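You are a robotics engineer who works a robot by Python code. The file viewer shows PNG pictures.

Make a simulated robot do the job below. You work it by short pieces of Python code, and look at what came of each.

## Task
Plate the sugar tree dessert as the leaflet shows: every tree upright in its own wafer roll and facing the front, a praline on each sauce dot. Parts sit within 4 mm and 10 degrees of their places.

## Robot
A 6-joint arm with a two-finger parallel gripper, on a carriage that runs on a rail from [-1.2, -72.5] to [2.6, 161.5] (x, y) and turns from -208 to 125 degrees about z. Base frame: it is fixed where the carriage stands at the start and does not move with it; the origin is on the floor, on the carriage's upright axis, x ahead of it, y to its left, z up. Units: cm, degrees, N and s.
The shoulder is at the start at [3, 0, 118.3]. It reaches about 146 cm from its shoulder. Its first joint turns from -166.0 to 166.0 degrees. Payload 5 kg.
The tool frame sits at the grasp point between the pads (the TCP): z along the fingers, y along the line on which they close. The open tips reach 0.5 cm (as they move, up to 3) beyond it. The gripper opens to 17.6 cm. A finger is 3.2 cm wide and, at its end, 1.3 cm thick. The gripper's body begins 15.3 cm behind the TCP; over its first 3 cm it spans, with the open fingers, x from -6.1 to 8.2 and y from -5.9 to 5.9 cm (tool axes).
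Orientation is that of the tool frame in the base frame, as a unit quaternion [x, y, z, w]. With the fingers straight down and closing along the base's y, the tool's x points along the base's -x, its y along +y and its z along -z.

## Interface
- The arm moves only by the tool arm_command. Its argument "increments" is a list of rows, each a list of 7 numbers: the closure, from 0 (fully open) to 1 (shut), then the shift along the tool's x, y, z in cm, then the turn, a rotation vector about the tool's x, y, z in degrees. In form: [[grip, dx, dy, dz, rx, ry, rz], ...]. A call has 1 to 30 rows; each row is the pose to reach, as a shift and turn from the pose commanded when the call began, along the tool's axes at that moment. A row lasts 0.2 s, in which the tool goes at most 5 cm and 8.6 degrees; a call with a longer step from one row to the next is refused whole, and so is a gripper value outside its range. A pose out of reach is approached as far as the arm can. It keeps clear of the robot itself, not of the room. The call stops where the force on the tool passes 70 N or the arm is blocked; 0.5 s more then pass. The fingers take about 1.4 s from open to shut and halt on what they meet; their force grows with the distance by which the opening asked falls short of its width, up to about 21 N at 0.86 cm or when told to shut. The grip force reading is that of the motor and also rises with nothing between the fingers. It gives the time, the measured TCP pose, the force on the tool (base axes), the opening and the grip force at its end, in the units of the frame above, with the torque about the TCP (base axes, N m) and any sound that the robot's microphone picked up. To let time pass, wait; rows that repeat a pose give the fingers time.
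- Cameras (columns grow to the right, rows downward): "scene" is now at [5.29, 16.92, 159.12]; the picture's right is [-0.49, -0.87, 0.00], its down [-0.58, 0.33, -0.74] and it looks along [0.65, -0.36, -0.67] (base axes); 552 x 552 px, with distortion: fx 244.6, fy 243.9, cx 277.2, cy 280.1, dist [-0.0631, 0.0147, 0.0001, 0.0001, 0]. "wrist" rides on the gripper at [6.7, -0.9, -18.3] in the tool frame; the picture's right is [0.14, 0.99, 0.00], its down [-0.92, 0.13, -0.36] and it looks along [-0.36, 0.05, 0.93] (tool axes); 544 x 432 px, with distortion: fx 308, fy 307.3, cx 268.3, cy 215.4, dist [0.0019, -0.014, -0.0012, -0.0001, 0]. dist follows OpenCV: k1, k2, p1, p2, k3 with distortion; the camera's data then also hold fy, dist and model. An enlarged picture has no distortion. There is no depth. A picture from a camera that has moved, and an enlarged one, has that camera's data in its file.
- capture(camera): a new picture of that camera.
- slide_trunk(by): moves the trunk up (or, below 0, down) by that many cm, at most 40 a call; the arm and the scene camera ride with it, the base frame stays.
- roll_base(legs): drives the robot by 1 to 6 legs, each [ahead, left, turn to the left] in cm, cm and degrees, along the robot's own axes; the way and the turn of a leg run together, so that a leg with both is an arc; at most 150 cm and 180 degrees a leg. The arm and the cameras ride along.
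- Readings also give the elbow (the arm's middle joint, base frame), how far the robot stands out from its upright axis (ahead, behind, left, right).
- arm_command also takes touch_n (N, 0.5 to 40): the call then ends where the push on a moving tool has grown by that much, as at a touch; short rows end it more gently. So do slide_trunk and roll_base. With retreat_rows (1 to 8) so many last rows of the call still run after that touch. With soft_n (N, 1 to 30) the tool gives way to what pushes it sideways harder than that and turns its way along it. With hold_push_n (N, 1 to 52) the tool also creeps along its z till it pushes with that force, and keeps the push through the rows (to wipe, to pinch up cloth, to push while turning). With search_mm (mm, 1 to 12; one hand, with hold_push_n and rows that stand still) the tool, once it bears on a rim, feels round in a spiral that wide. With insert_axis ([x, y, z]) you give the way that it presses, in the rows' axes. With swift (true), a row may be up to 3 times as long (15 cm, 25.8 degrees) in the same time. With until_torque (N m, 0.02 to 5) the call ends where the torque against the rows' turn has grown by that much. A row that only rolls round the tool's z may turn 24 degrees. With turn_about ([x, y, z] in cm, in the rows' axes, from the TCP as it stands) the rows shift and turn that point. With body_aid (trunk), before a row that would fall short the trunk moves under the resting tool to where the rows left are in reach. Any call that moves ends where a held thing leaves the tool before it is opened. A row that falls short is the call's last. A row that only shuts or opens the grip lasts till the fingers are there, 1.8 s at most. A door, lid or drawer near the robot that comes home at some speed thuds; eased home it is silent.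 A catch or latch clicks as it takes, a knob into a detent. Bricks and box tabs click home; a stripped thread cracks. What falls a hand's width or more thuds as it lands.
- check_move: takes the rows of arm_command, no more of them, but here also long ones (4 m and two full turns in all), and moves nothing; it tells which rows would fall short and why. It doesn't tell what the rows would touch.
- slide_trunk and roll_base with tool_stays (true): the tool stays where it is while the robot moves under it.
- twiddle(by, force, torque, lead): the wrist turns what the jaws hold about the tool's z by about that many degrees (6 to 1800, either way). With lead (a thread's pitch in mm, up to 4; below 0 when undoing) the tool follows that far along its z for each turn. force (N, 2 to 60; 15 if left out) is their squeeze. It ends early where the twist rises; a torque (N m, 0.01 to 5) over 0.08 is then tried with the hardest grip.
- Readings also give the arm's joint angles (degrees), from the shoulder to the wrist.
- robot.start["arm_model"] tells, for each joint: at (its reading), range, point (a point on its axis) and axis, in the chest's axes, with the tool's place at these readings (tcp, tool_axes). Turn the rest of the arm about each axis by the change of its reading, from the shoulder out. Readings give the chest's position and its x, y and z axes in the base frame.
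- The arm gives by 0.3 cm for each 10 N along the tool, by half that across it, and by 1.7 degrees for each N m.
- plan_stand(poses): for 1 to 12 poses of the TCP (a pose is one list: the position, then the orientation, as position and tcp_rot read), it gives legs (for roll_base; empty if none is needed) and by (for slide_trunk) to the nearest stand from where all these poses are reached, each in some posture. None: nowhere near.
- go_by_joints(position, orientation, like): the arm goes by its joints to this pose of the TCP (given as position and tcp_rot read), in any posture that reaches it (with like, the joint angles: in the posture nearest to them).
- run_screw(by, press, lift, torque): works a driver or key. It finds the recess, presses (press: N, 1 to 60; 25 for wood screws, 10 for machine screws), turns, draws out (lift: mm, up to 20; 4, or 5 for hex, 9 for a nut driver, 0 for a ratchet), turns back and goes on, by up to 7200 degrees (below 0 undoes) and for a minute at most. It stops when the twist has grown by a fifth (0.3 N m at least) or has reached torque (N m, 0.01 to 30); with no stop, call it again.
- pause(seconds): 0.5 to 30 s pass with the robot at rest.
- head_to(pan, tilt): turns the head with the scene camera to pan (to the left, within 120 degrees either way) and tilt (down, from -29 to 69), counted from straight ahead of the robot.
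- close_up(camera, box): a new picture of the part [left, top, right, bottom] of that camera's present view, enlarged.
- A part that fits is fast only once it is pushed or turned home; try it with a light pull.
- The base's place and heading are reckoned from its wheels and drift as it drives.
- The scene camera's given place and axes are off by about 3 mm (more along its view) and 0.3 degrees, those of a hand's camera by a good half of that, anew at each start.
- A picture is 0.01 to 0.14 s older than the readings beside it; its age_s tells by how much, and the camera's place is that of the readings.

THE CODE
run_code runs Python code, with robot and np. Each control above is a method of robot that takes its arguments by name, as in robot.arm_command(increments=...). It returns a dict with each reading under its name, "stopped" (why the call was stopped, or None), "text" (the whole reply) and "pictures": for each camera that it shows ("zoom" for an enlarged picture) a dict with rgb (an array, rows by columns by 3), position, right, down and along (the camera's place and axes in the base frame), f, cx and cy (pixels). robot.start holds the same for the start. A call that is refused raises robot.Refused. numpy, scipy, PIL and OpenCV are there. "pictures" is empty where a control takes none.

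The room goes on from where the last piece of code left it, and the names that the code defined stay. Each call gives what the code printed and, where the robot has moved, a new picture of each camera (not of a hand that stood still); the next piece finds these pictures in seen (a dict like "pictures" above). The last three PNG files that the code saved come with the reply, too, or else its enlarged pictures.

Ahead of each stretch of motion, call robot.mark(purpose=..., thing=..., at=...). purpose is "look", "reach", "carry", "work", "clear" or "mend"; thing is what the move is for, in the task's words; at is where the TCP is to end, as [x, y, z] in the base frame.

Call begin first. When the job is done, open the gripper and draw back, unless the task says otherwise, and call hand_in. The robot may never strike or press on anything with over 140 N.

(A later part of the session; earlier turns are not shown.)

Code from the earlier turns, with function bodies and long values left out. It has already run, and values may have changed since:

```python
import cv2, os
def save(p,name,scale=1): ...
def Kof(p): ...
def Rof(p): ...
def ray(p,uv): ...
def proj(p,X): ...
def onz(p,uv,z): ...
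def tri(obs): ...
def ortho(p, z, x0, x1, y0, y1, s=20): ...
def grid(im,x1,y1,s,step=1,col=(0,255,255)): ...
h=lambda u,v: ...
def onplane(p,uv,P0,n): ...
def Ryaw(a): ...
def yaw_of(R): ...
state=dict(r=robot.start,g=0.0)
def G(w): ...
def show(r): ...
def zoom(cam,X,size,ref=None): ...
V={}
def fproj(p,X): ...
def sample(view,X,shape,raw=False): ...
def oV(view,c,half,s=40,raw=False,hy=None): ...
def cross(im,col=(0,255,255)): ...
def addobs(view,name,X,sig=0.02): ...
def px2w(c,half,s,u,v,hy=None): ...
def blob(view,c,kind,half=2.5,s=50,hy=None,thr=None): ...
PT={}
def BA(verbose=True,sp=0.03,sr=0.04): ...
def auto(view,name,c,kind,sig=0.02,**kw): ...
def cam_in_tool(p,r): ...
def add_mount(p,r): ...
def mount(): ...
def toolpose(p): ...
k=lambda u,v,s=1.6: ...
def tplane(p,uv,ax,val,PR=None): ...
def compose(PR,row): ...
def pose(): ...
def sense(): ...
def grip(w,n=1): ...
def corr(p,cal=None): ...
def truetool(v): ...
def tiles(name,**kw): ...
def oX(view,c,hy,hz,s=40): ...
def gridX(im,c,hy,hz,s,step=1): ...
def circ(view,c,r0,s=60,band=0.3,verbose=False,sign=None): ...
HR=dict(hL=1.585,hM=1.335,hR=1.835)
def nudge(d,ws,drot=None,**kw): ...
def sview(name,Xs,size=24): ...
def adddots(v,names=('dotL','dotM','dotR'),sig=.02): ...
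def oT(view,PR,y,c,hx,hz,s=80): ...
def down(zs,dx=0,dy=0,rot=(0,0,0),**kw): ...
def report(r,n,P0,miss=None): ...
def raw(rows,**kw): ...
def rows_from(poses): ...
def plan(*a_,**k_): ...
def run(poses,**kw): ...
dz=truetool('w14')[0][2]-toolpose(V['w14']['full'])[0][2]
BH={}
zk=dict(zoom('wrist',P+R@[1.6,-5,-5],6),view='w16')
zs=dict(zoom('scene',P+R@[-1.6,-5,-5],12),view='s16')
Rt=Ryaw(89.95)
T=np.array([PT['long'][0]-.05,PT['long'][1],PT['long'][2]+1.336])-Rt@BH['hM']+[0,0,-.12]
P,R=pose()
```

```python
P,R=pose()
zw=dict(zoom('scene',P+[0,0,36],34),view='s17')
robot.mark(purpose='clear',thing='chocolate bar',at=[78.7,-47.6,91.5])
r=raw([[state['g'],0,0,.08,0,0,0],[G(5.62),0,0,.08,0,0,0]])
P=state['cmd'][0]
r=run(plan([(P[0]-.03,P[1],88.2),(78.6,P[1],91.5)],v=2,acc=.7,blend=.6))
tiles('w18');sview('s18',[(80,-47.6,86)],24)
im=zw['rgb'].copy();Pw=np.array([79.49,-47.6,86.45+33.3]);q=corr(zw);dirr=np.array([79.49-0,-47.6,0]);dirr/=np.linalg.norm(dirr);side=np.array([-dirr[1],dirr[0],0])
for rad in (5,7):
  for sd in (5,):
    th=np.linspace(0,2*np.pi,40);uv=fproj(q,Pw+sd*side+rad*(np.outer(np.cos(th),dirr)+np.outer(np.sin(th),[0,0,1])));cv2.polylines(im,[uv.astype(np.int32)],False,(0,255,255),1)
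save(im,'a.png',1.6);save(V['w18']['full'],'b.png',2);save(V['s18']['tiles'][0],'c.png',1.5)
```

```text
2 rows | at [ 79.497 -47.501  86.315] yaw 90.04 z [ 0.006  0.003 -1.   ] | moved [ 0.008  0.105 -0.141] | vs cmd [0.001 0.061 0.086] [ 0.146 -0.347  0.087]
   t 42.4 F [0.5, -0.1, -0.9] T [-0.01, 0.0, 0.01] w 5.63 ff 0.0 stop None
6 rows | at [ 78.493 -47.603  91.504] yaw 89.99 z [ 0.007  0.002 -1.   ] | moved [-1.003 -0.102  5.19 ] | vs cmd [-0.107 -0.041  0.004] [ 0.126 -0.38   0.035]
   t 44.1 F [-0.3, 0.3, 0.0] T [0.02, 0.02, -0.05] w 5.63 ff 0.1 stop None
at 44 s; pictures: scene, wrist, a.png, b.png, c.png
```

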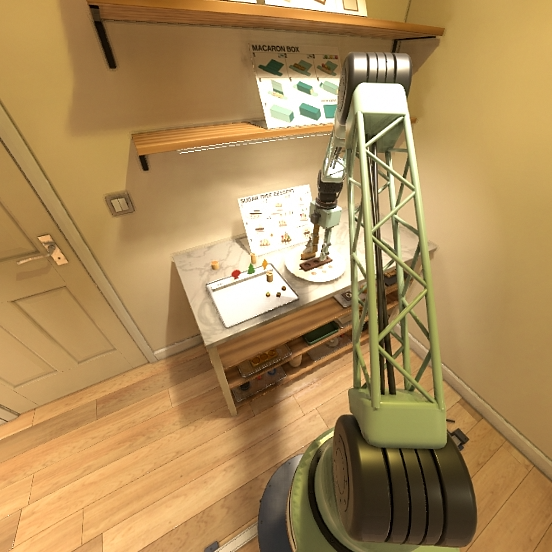

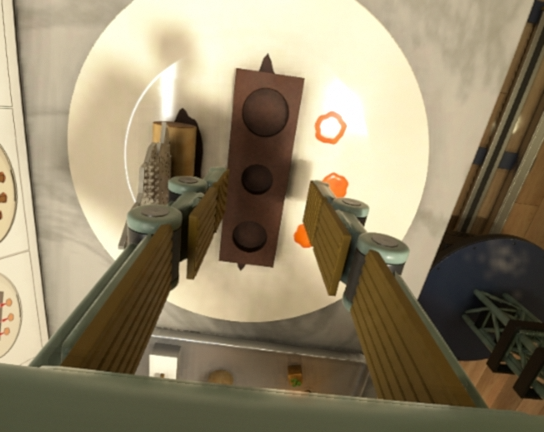

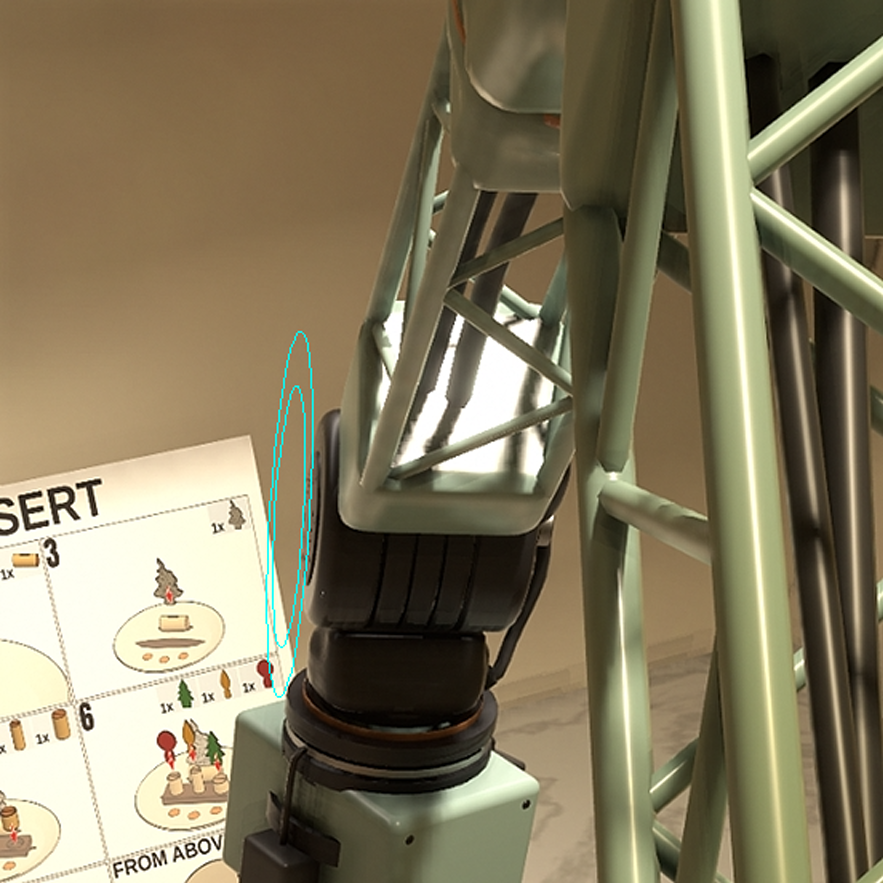

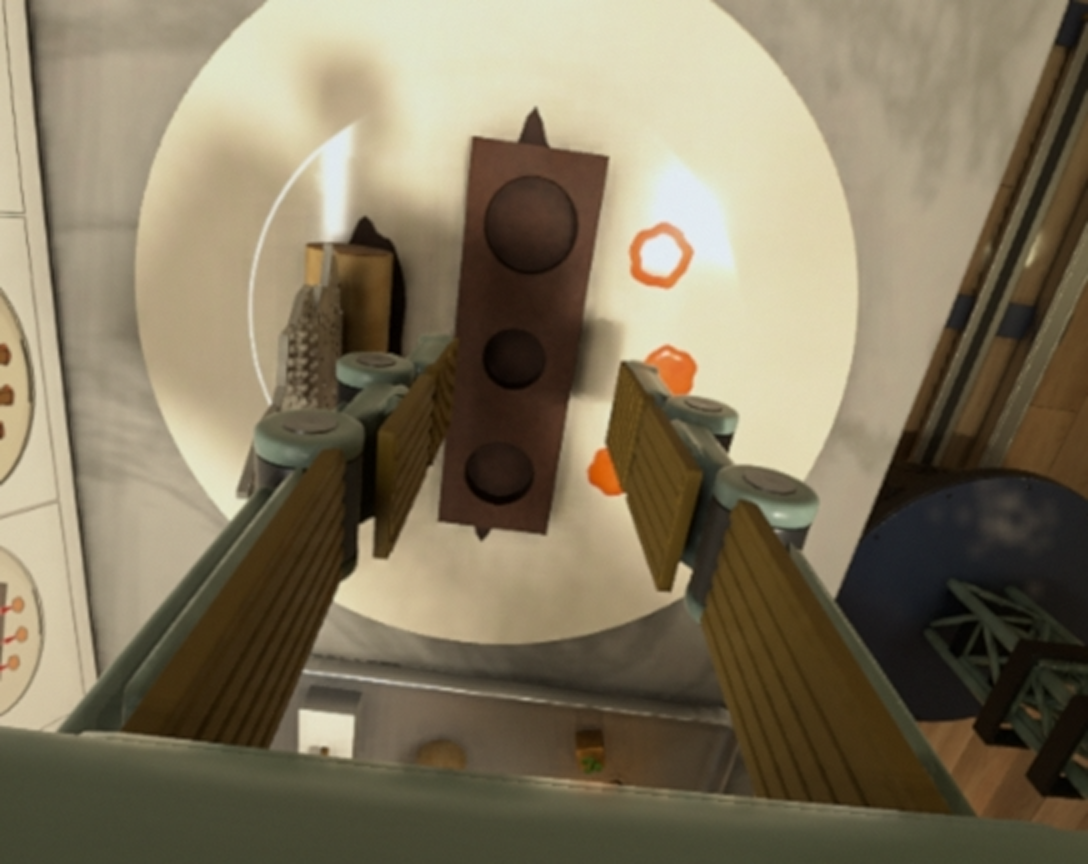

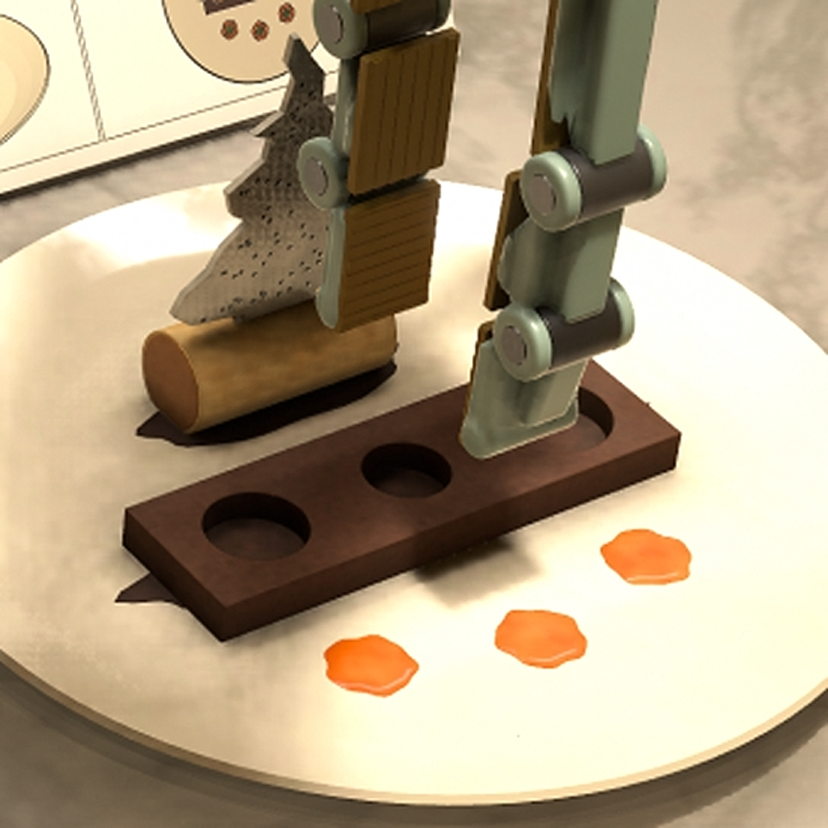

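```python
adddots('s18',sig=.025);adddots('w18',('dotR',))
for n in HR:
    c=np.array([79.5,-47.6+dict(hL=5.41,hM=0,hR=-5.41)[n],84.44])
    for v in ('w18','s18'):
        if v=='s18' and n=='hR': continue
        o=circ(v,c,HR[n],sign=1);print(v,n,o);addobs(v,'p'+n,o['X'])
save(np.hstack([cross(oV('w18',PT[n],1.0,150)) for n in ('longR','shR','longL')]),'b.png')
c=(86.1,-47.7,84.4)
save(np.vstack([np.hstack([grid(oV(v,c,4,45,hy=6),90.1,-41.7,45) for v in vs]) for vs in (('w16','w17','w18'),('s16','s17','s18'))]),'a.png')
zl=dict(zoom('wrist',(86.2,-49.5,86),9),view='w18');save(zl,'c.png',2)
```

```text
w18 hL {'X': array([ 79.419, -42.202,  84.44 ]), 'r': np.float64(1.582144678851355), 'score': np.float64(179.8634033203125)}
s18 hL {'X': array([ 79.5  , -42.302,  84.44 ]), 'r': np.float64(1.588234793218285), 'score': np.float64(175.38497924804688)}
w18 hM {'X': array([ 79.418, -47.601,  84.44 ]), 'r': np.float64(1.3341666666666667), 'score': np.float64(179.9990692138672)}
s18 hM {'X': array([ 79.548, -47.721,  84.44 ]), 'r': np.float64(1.3432200870450282), 'score': np.float64(179.61679077148438)}
w18 hR {'X': array([ 79.435, -53.008,  84.44 ]), 'r': np.float64(1.835), 'score': np.float64(180.0)}
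at 44 s; pictures: b.png, a.png, c.png
```

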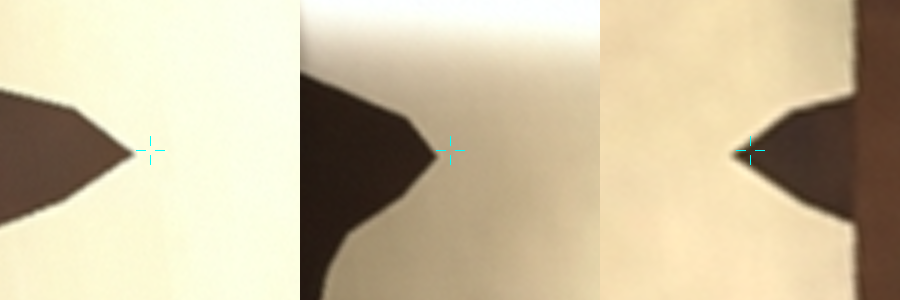

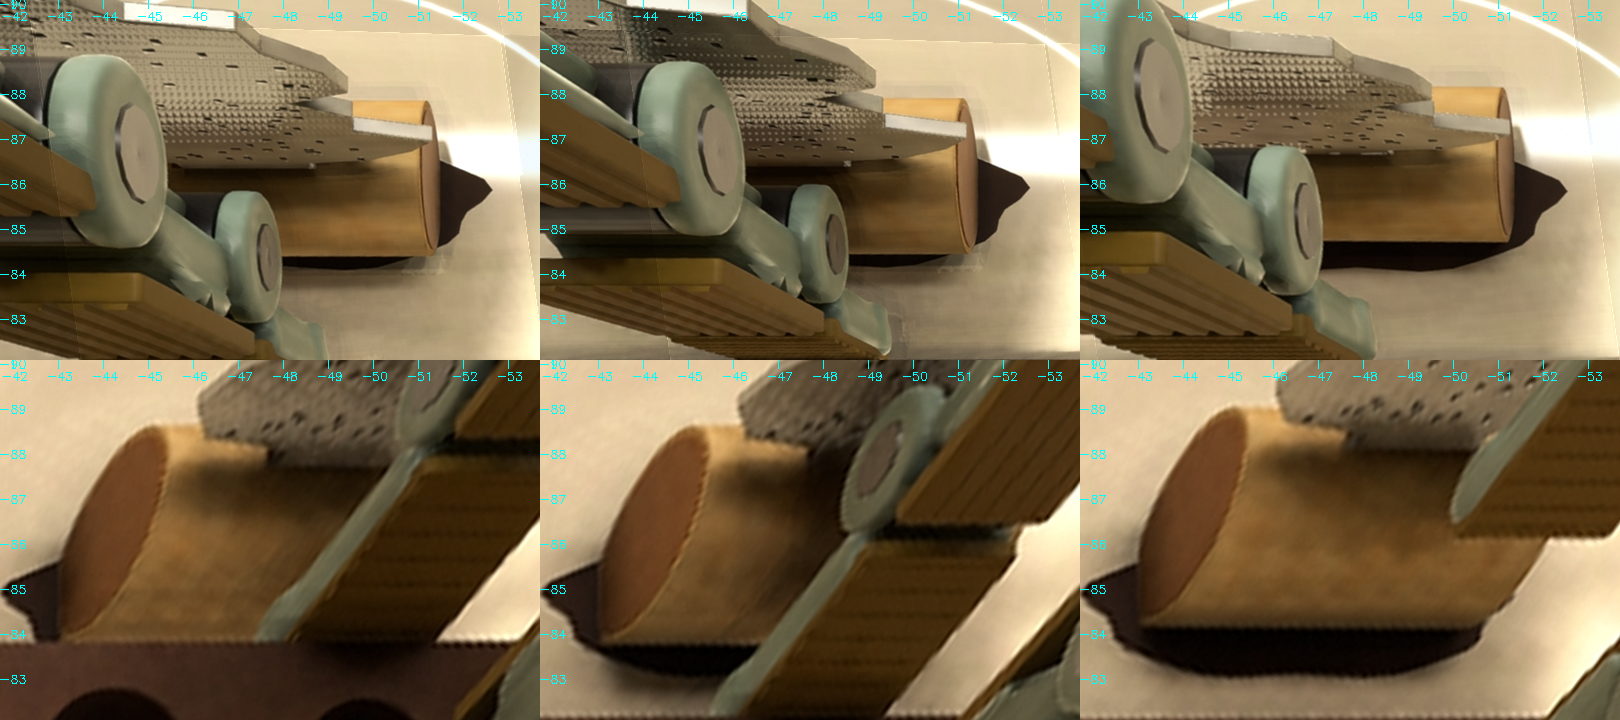

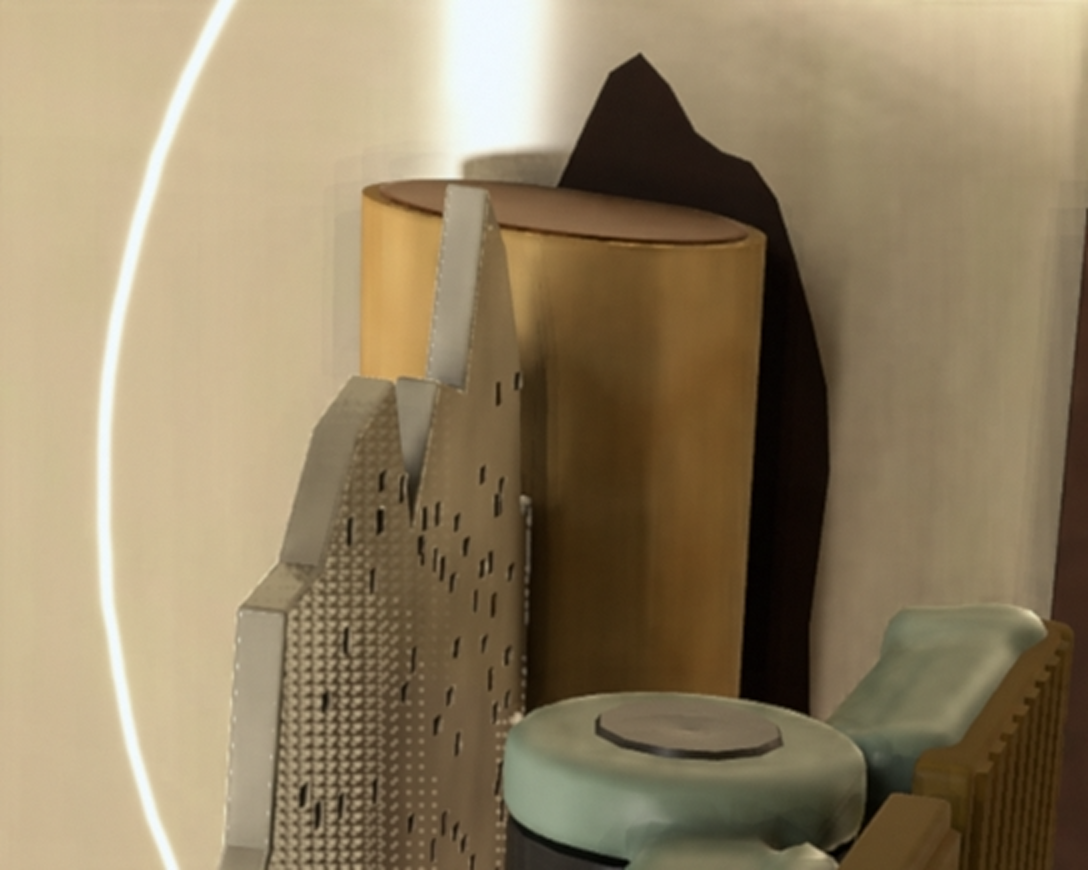

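```python
addobs('w18','longR',px2w(PT['longR'],1,150,135,154),.02);addobs('w18','shR',px2w(PT['shR'],1,150,138,156),.02);addobs('w18','longL',px2w(PT['longL'],1,150,131,154),.02)
BA(False,sp=0.06,sr=0.06)
for n in ('phL','phM','long','short','slotG'): print(n,PT[n])
print('phR',circ('w18',(79.5,-53,PT['phM'][2]),HR['hR'],sign=1))
q=corr(zl);print('slot front edge',onz(q,[h(532,498),h(525,690)],PT['slotG'][2]))
print('shoulder',onz(q,[h(285,611)],92.9),'branch',onz(q,[h(488,190)],87.86))
qs=corr(V['s18']['tiles'][0]);print('top',onplane(qs,[k(291,38,1.5)],[85.7,0,0],[1,0,0]),onplane(corr(V['s16']['tiles'][0]),[k(288,36,1.5)],[85.57,0,0],[1,0,0]))
```

```text
phL [ 79.428 -42.293  84.468]
phM [ 79.435 -47.687  84.497]
long [ 79.544 -47.582  83.11 ]
short [ 85.961 -47.604  83.107]
slotG [ 86.063 -47.661  86.106]
phR {'X': array([ 79.435, -53.082,  84.497]), 'r': np.float64(1.835), 'score': np.float64(180.0)}
slot front edge [[ 86.176 -49.106  86.106]
 [ 86.195 -47.464  86.106]]
shoulder [[ 85.634 -49.735  92.9  ]] branch [[ 86.039 -51.731  87.86 ]]
top [[ 85.7   -46.638  96.237]] [[ 85.57  -46.375  96.481]]
at 44 s; pictures: none, as the robot has not moved
```

```python
robot.mark(purpose='mend',thing='wafer log with the grey sugar tree',at=[86.4,-47.8,92.95])
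r=run(plan([(78.9,-47.6,101.6),(86.15,-47.8,101.6),(86.38,-47.82,92.95)],yaw=89.95,w=2.8,gspan=(0,.4),blend=3,v=3,acc=1.1))
tiles('w19');sview('s19',[(86,-47.6,88)],20)
adddots('w19');BA(False,sp=0.06,sr=0.06);P,R=truetool('w19');print(P,R[:,2])
zl=dict(zoom('wrist',(86.3,-47.7,86),10),view='w19');save(zl,'b.png',2);save(V['s19']['tiles'][0],'c.png',1.5)
save(grid(oV('w19',(86.3,-47.7,86.1),2.5,100,hy=6),88.8,-41.7,100),'a.png')
```

```text
11 rows | at [ 86.336 -47.786  92.966] yaw 89.89 z [ 0.001  0.004 -1.   ] | moved [ 7.843 -0.182  1.462] | vs cmd [-0.044  0.034  0.016] [ 0.212 -0.043 -0.056]
   t 46.6 F [0.3, 0.1, 0.6] T [0.02, 0.02, -0.02] w 2.86 ff 0.0 stop None
skip w19 dotL 4.1704
[ 86.236 -47.817  92.995] [-0.     0.003 -1.   ]
at 47 s; pictures: scene, wrist, b.png, c.png, a.png
```

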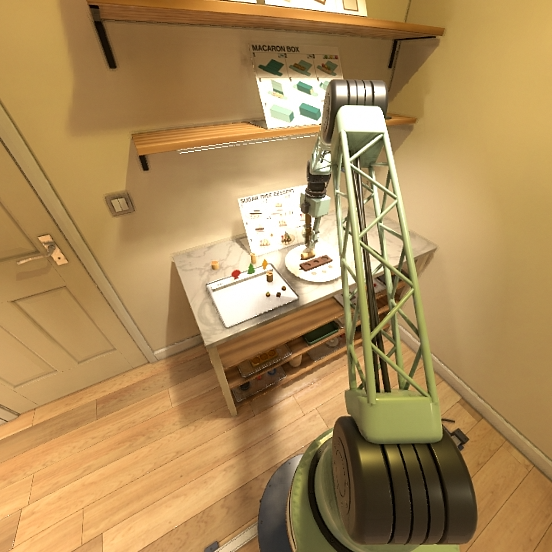

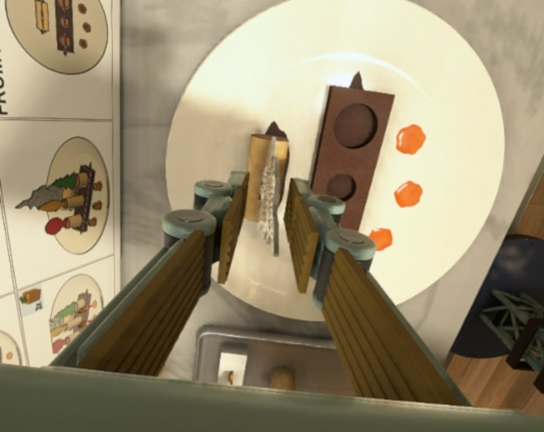

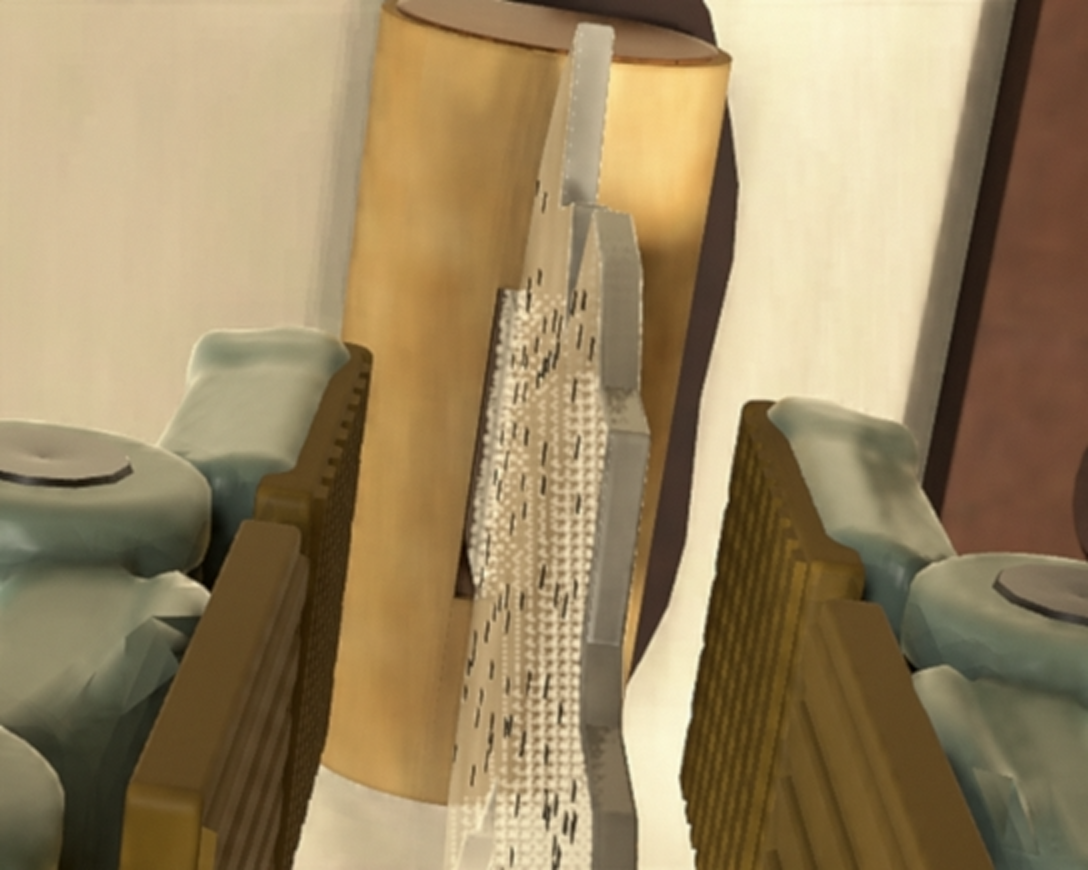

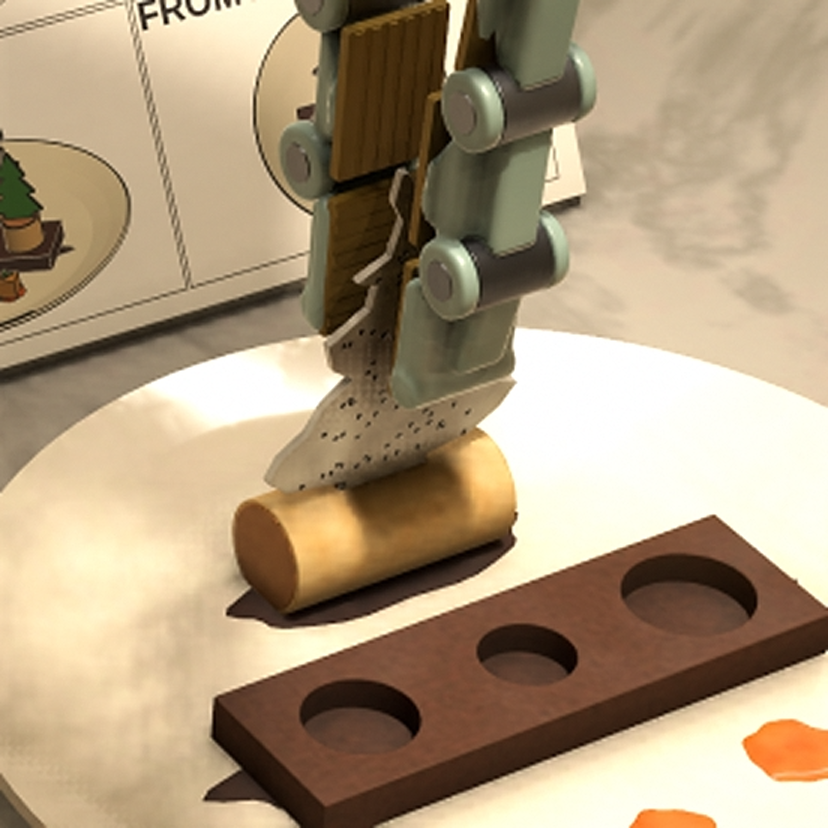

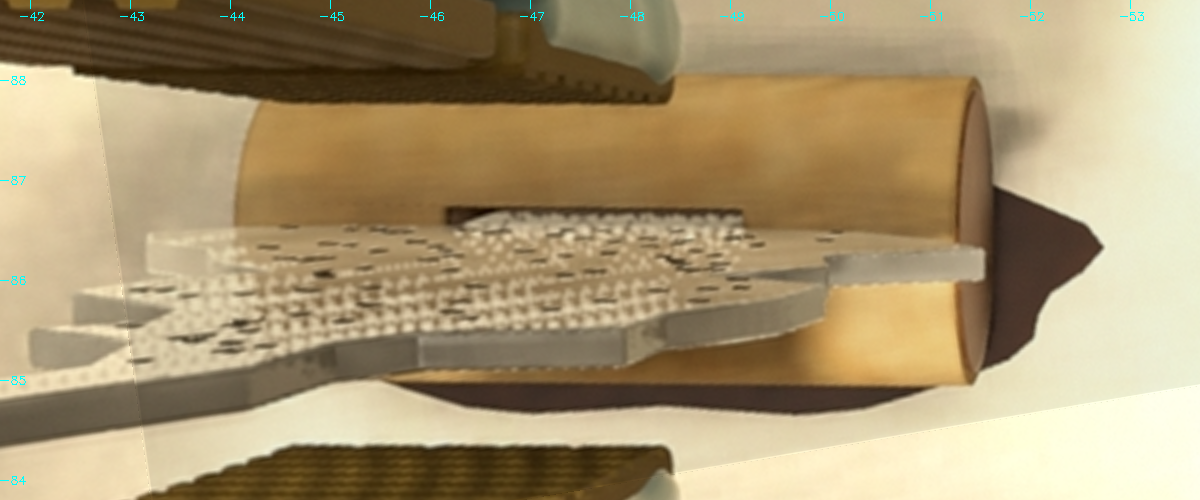

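```python
robot.mark(purpose='mend',thing='wafer log with the grey sugar tree',at=[85.95,-47.8,92.95])
r=raw([[G(0),0,0,0,0,0,0]]+[[G(0),0,d,0,0,0,0] for d in (.1,.25,.38,.43)])
tiles('w20');sview('s20',[(86,-47.6,88),(76,-47.6,84)],20)
adddots('w20');adddots('s20',sig=.025)
for v in ('w20','s20','s19'):
    for n in HR:
        if v=='w20' and n=='hL': continue
        c=PT.get('p'+n,np.array([79.435,-53.08,84.5]));o=circ(v,c,HR[n],sign=1);print(v,n,o)
        if o['score']>170 and v!='s19': addobs(v,'p'+n,o['X'])
BA(False,sp=0.06,sr=0.06);P,R=truetool('w20');print(P,R[:,2],PT['short'],PT['shR'])
save(V['s20']['tiles'][0],'c.png',1.5)
save(np.vstack([grid(oV('w20',(86.3,-47.7,z_),2.5,100,hy=6),88.8,-41.7,100) for z_ in (86.1,84.45)]),'a.png')
```

```text
5 rows | at [ 85.871 -47.822  93.027] yaw 89.94 z [ 0.003  0.003 -1.   ] | moved [-0.465 -0.036  0.061] | vs cmd [-0.079 -0.002  0.077] [ 0.15  -0.17  -0.006]
   t 48.1 F [0.5, -0.4, 1.5] T [-0.04, -0.16, 0.02] w 0.29 ff 15.3 stop None
w20 hM {'X': array([ 79.323, -47.622,  84.49 ]), 'r': np.float64(1.345572705152046), 'score': np.float64(179.958740234375)}
w20 hR {'X': array([ 79.325, -53.028,  84.5  ]), 'r': np.float64(1.846978055998207), 'score': np.float64(179.94613647460938)}
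s20 hL {'X': array([ 79.46 , -42.274,  84.461]), 'r': np.float64(1.6164459067839594), 'score': np.float64(167.36026000976562)}
s20 hM {'X': array([ 79.426, -47.646,  84.49 ]), 'r': np.float64(1.3403374930175687), 'score': np.float64(175.69923400878906)}
s20 hR {'X': array([ 79.426, -53.046,  84.5  ]), 'r': np.float64(1.8522714636181117), 'score': np.float64(170.8776092529297)}
s19 hL {'X': array([ 79.513, -42.29 ,  84.461]), 'r': np.float64(1.6101932833115884), 'score': np.float64(165.47787475585938)}
s19 hM {'X': array([ 79.463, -47.664,  84.49 ]), 'r': np.float64(1.3430723160815305), 'score': np.float64(174.47705078125)}
s19 hR {'X': array([ 79.447, -53.043,  84.5  ]), 'r': np.float64(1.840090026496603), 'score': np.float64(168.26416015625)}
[ 85.962 -47.854  92.963] [ 0.004  0.002 -1.   ] [ 85.957 -47.596  83.116] [ 86.213 -52.51   83.14 ]
at 48 s; pictures: scene, wrist, c.png, a.png
```

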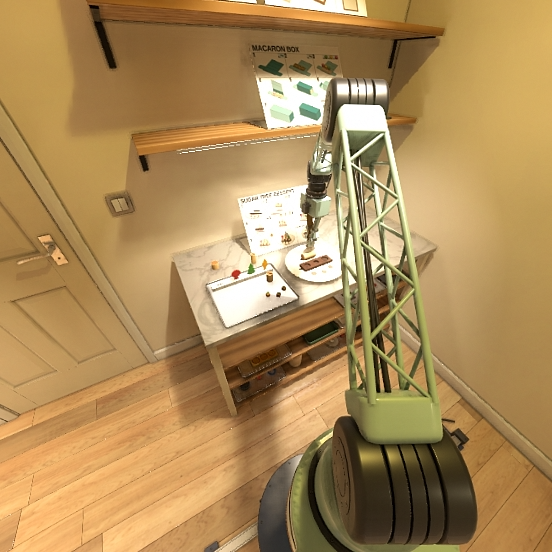

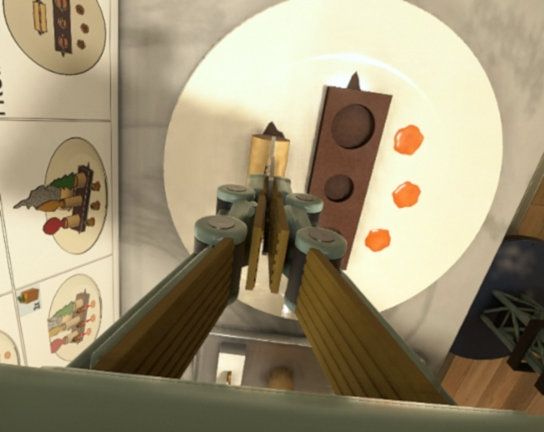

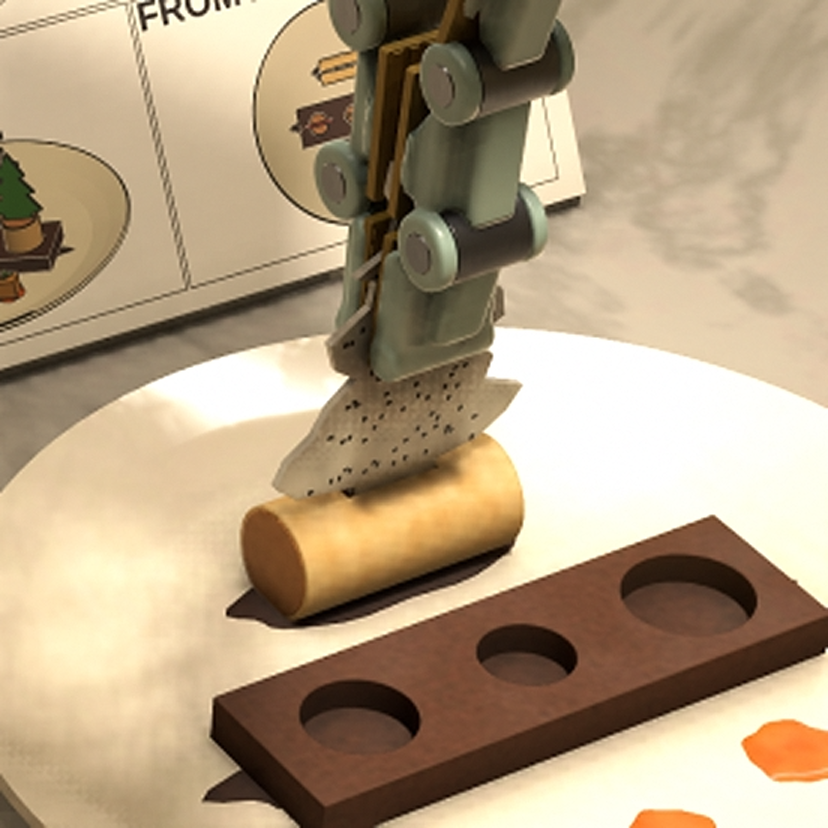

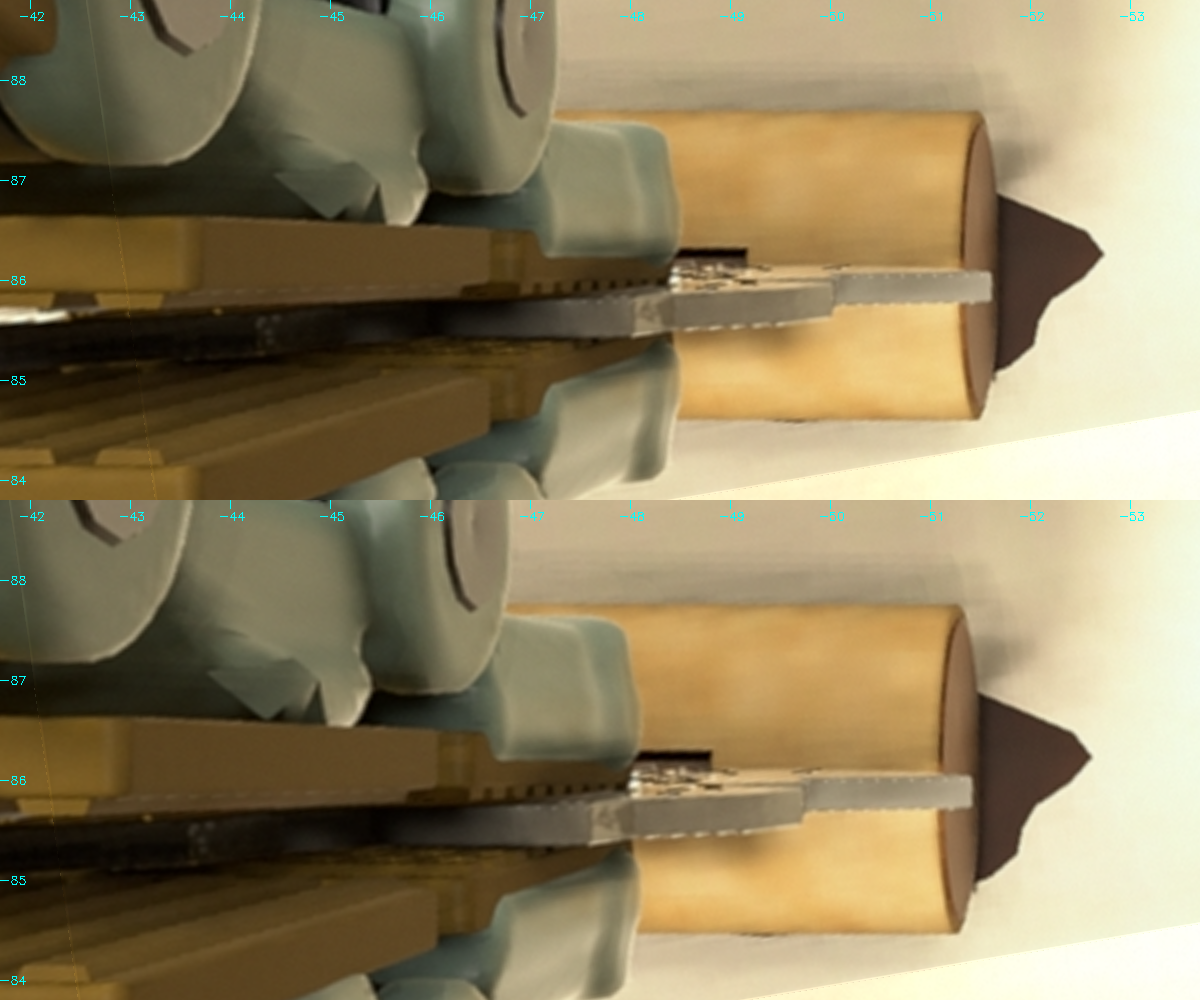

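```python
r=raw([[G(0),0,.11,0,0,0,0]])
robot.mark(purpose='clear',thing='grey sugar tree',at=[85.85,-47.8,101.2])
grip(2.4)
P=state['cmd'][0]
r=run(plan([(P[0],P[1],101.2)],v=3,acc=1.1))
tiles('w21');sview('s21',[(86,-47.6,88),(76,-47.6,84)],20)
adddots('w21');adddots('s21',sig=.025)
for v in ('w21','s21'):
    for n in HR:
        if v=='w21' and n=='hL': continue
        o=circ(v,PT['p'+n],HR[n],sign=1)
        if o['score']>170: addobs(v,'p'+n,o['X'])
BA(False,sp=0.06,sr=0.06);print({n:PT[n] for n in ('short','shR','phL','phM','phR','long','fat','thin','mid')})
save(V['s21']['tiles'][0],'c.png',1.5)
save(grid(oV('w21',(86.3,-47.7,84.45),2.5,100,hy=6),88.8,-41.7,100),'a.png')
# heights of the three rolls from the first scene pictures
def vplane(view,c,hw,hz,s=80):
    q=corr(V[view]['full']);d=np.array(c)-q['position'];d[2]=0;d/=np.linalg.norm(d);rt=np.array([d[1],-d[0],0])
    ZZ,UU=np.meshgrid(c[2]+hz-np.arange(int(2*hz*s))/s,-hw+np.arange(int(2*hw*s))/s,indexing='ij')
    return sample(V[view],np.array([c[0],c[1],0])+UU.reshape(-1,1)*rt+ZZ.reshape(-1,1)*[0,0,1],ZZ.shape),d
ims=[]
for n,rr in (('fat',1.65),('thin',1.15),('mid',1.4)):
    _,d=vplane('s0',PT[n],1,1);c=PT[n]-d*rr;c[2]=85;im,_=vplane('s0',c,2.5,4.5);ims.append(grid(im,89.5,0,80))
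save(np.hstack(ims),'b.png')
```

```text
1 rows | at [ 85.823 -47.771  93.063] yaw 90.01 z [ 0.004  0.001 -1.   ] | moved [-0.048  0.051  0.036] | vs cmd [-0.017  0.049  0.113] [ 0.038 -0.202  0.063]
   t 48.6 F [0.9, 0.1, 0.8] T [-0.06, -0.07, 0.0] w 0.29 ff 15.3 stop None
grip | at [ 85.838 -47.771  93.054] yaw 90.01 | vs cmd [-0.002  0.049  0.104] t 49.4 F [-0.3, 0.5, -0.8] w 2.4 ff 0.1 stop None
6 rows | at [ 85.815 -47.896 101.229] yaw 89.85 z [ 0.005  0.003 -1.   ] | moved [-0.024 -0.125  8.175] | vs cmd [-0.025 -0.076  0.029] [ 0.153 -0.273 -0.1  ]
   t 51.1 F [-0.2, 0.2, 0.0] T [-0.06, 0.01, 0.01] w 2.4 ff 0.1 stop None
{'short': array([ 85.955, -47.583,  83.108]), 'shR': array([ 86.21 , -52.496,  83.133]), 'phL': array([ 79.424, -42.275,  84.467]), 'phM': array([ 79.435, -47.67 ,  84.49 ]), 'phR': array([ 79.438, -53.067,  84.499]), 'long': array([ 79.539, -47.562,  83.112]), 'fat': array([102.48 ,  -3.132,  85.287]), 'thin': array([ 96.767, -21.478,  87.597]), 'mid': array([ 80.655, -22.025,  86.792])}
at 51 s; pictures: scene, wrist, c.png, a.png, b.png
```

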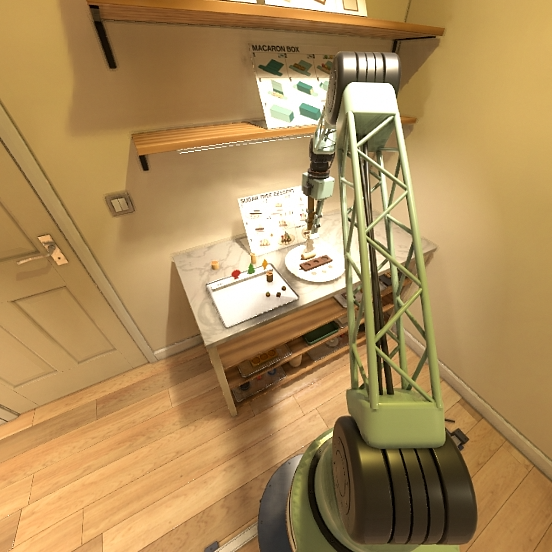

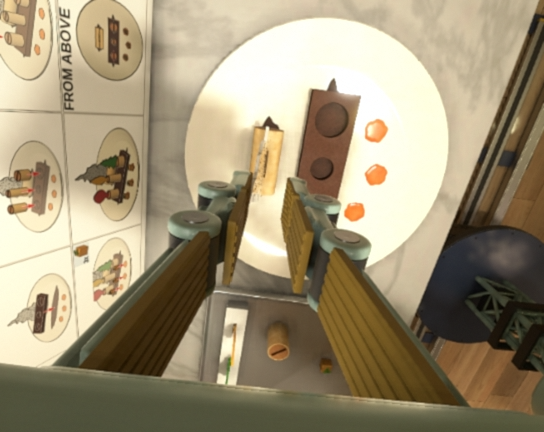

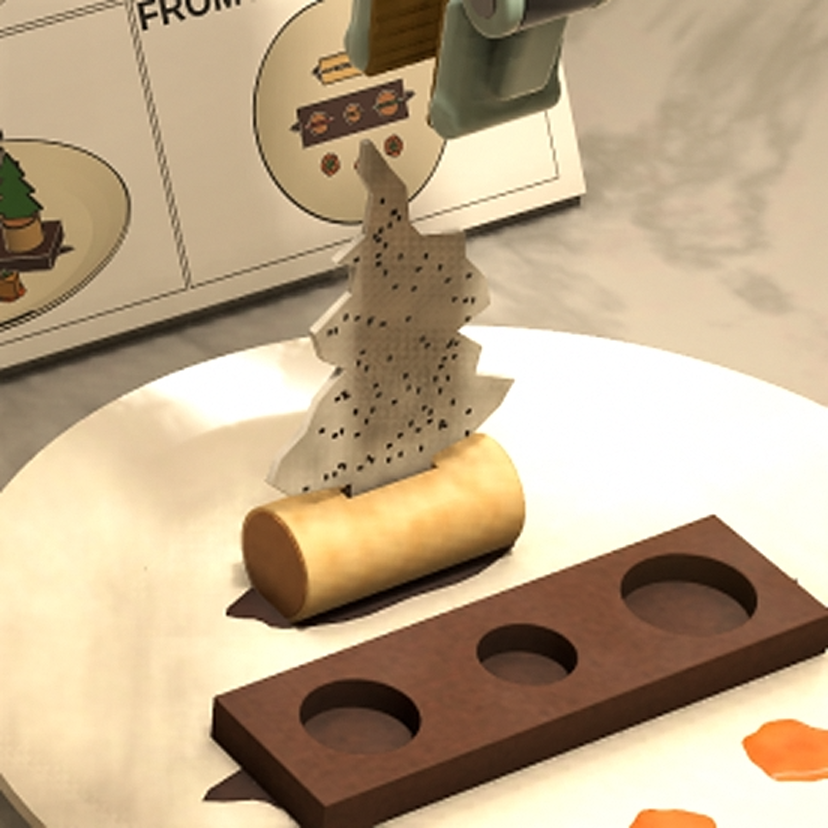

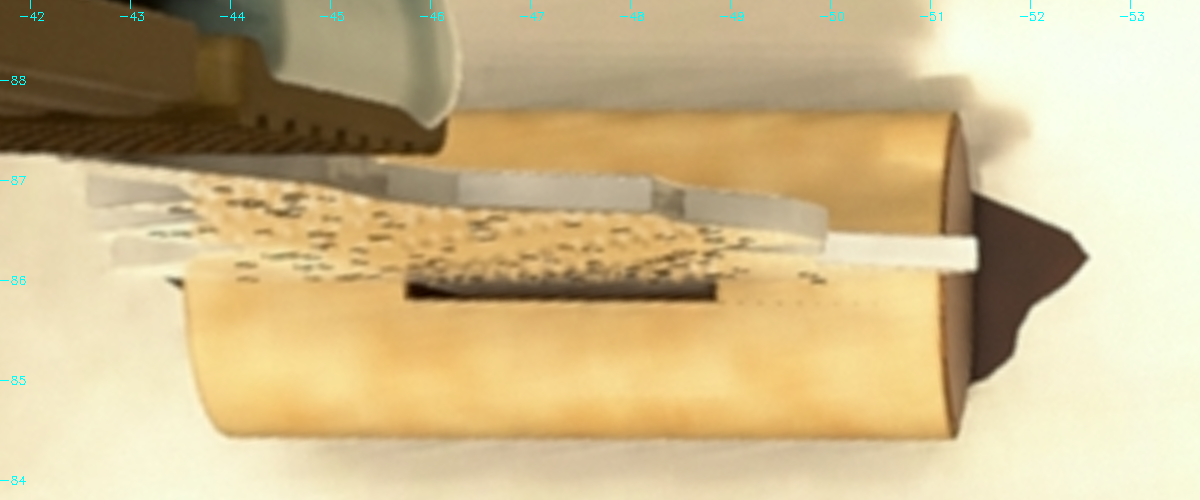

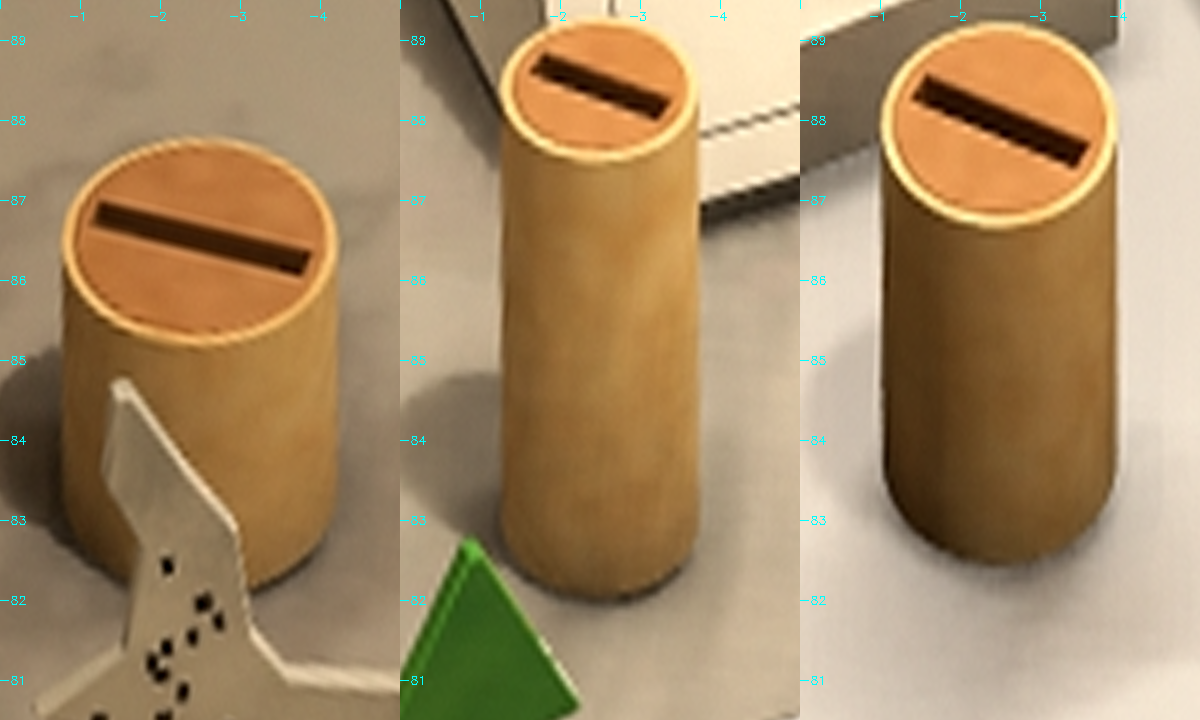

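```python
F=PT['fat'].copy()
robot.mark(purpose='reach',thing='thick wafer roll',at=[F[0],F[1],86.7])
ps=plan([(86.5,-38,100.5),(90,-17,95.8),(F[0],F[1],91),(F[0],F[1],86.75)],yaw=60.1,w=5.0,rspan=(.15,.85),gspan=(.15,.8),blend=3.5,acc=1.1)
print(robot.check_move(increments=rows_from(ps))['text']);print(np.array([p[0] for p in ps]))
```

```text
every row is in reach
[[ 85.876 -47.283 101.162]
 [ 85.984 -45.675 101.047]
 [ 86.164 -42.995 100.856]
 [ 86.452 -39.25  100.535]
 [ 86.965 -35.224  99.875]
 [ 87.623 -31.261  98.992]
 [ 88.283 -27.299  98.105]
 [ 88.944 -23.337  97.218]
 [ 89.647 -19.385  96.326]
 [ 91.268 -15.758  95.345]
 [ 93.846 -12.726  94.321]
 [ 96.511  -9.765  93.296]
 [ 99.176  -6.804  92.271]
 [101.557  -4.157  91.076]
 [102.478  -3.134  88.904]
 [102.48   -3.132  87.289]
 [102.48   -3.132  86.75 ]]
at 51 s; pictures: scene, wrist
```

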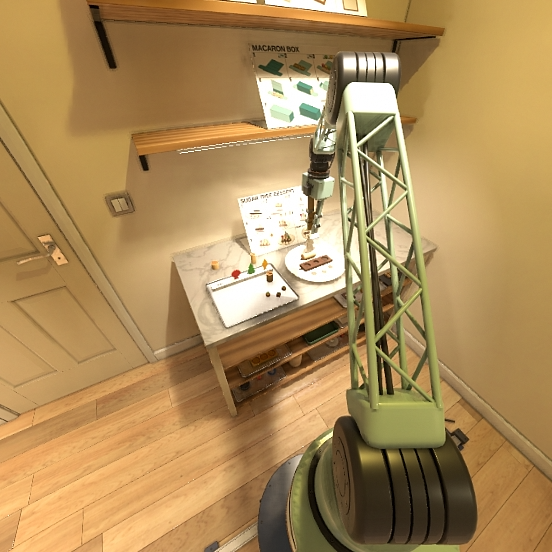

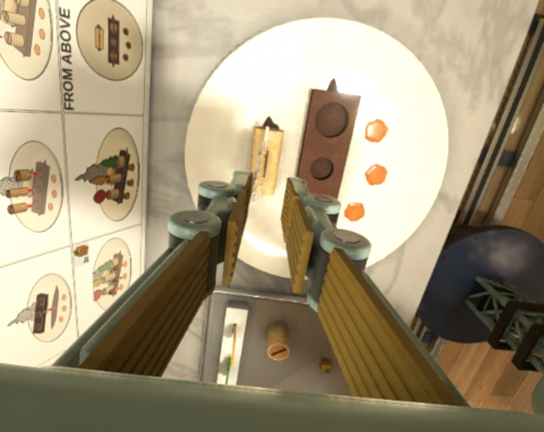

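```python
r=run(plan([(86.5,-38,100.5),(90,-17,95.8),(F[0],F[1],91.3),(F[0],F[1],89.6)],yaw=60.1,w=4.8,rspan=(.15,.85),gspan=(.15,.8),blend=3.5,acc=1.1))
tiles('w22');P,R=pose()
b_=blob('w22',PT['fat'],'slot');print(b_,(b_['X']-P)@R);o=circ('w22',PT['fat'],1.7);print(o)
save(V['w22']['full'],'b.png',2)
sview('s22',[P+[0,0,38]],36);save(V['s22']['tiles'][0],'c.png',1.5)
```

```text
17 rows | at [102.567  -3.149  89.649] yaw 60.27 z [-0.003 -0.002 -1.   ] | moved [ 16.752  44.747 -11.58 ] | vs cmd [ 0.087 -0.017  0.049] [-0.101  0.194  0.168]
   t 54.9 F [0.9, 0.3, -0.2] T [0.01, 0.05, -0.05] w 4.81 ff 0.1 stop None
{'X': array([102.408,  -3.105,  85.287]), 'ang': np.float64(-29.848856697029557), 'len': 2.8504669189453127, 'wid': 0.4208433334296888, 'area': 1.1996} [0.027 0.151 4.362]
{'X': array([102.513,  -3.143,  85.287]), 'r': np.float64(1.7002405577915234), 'score': np.float64(168.3829803466797)}
at 55 s; pictures: scene, wrist, b.png, c.png
```

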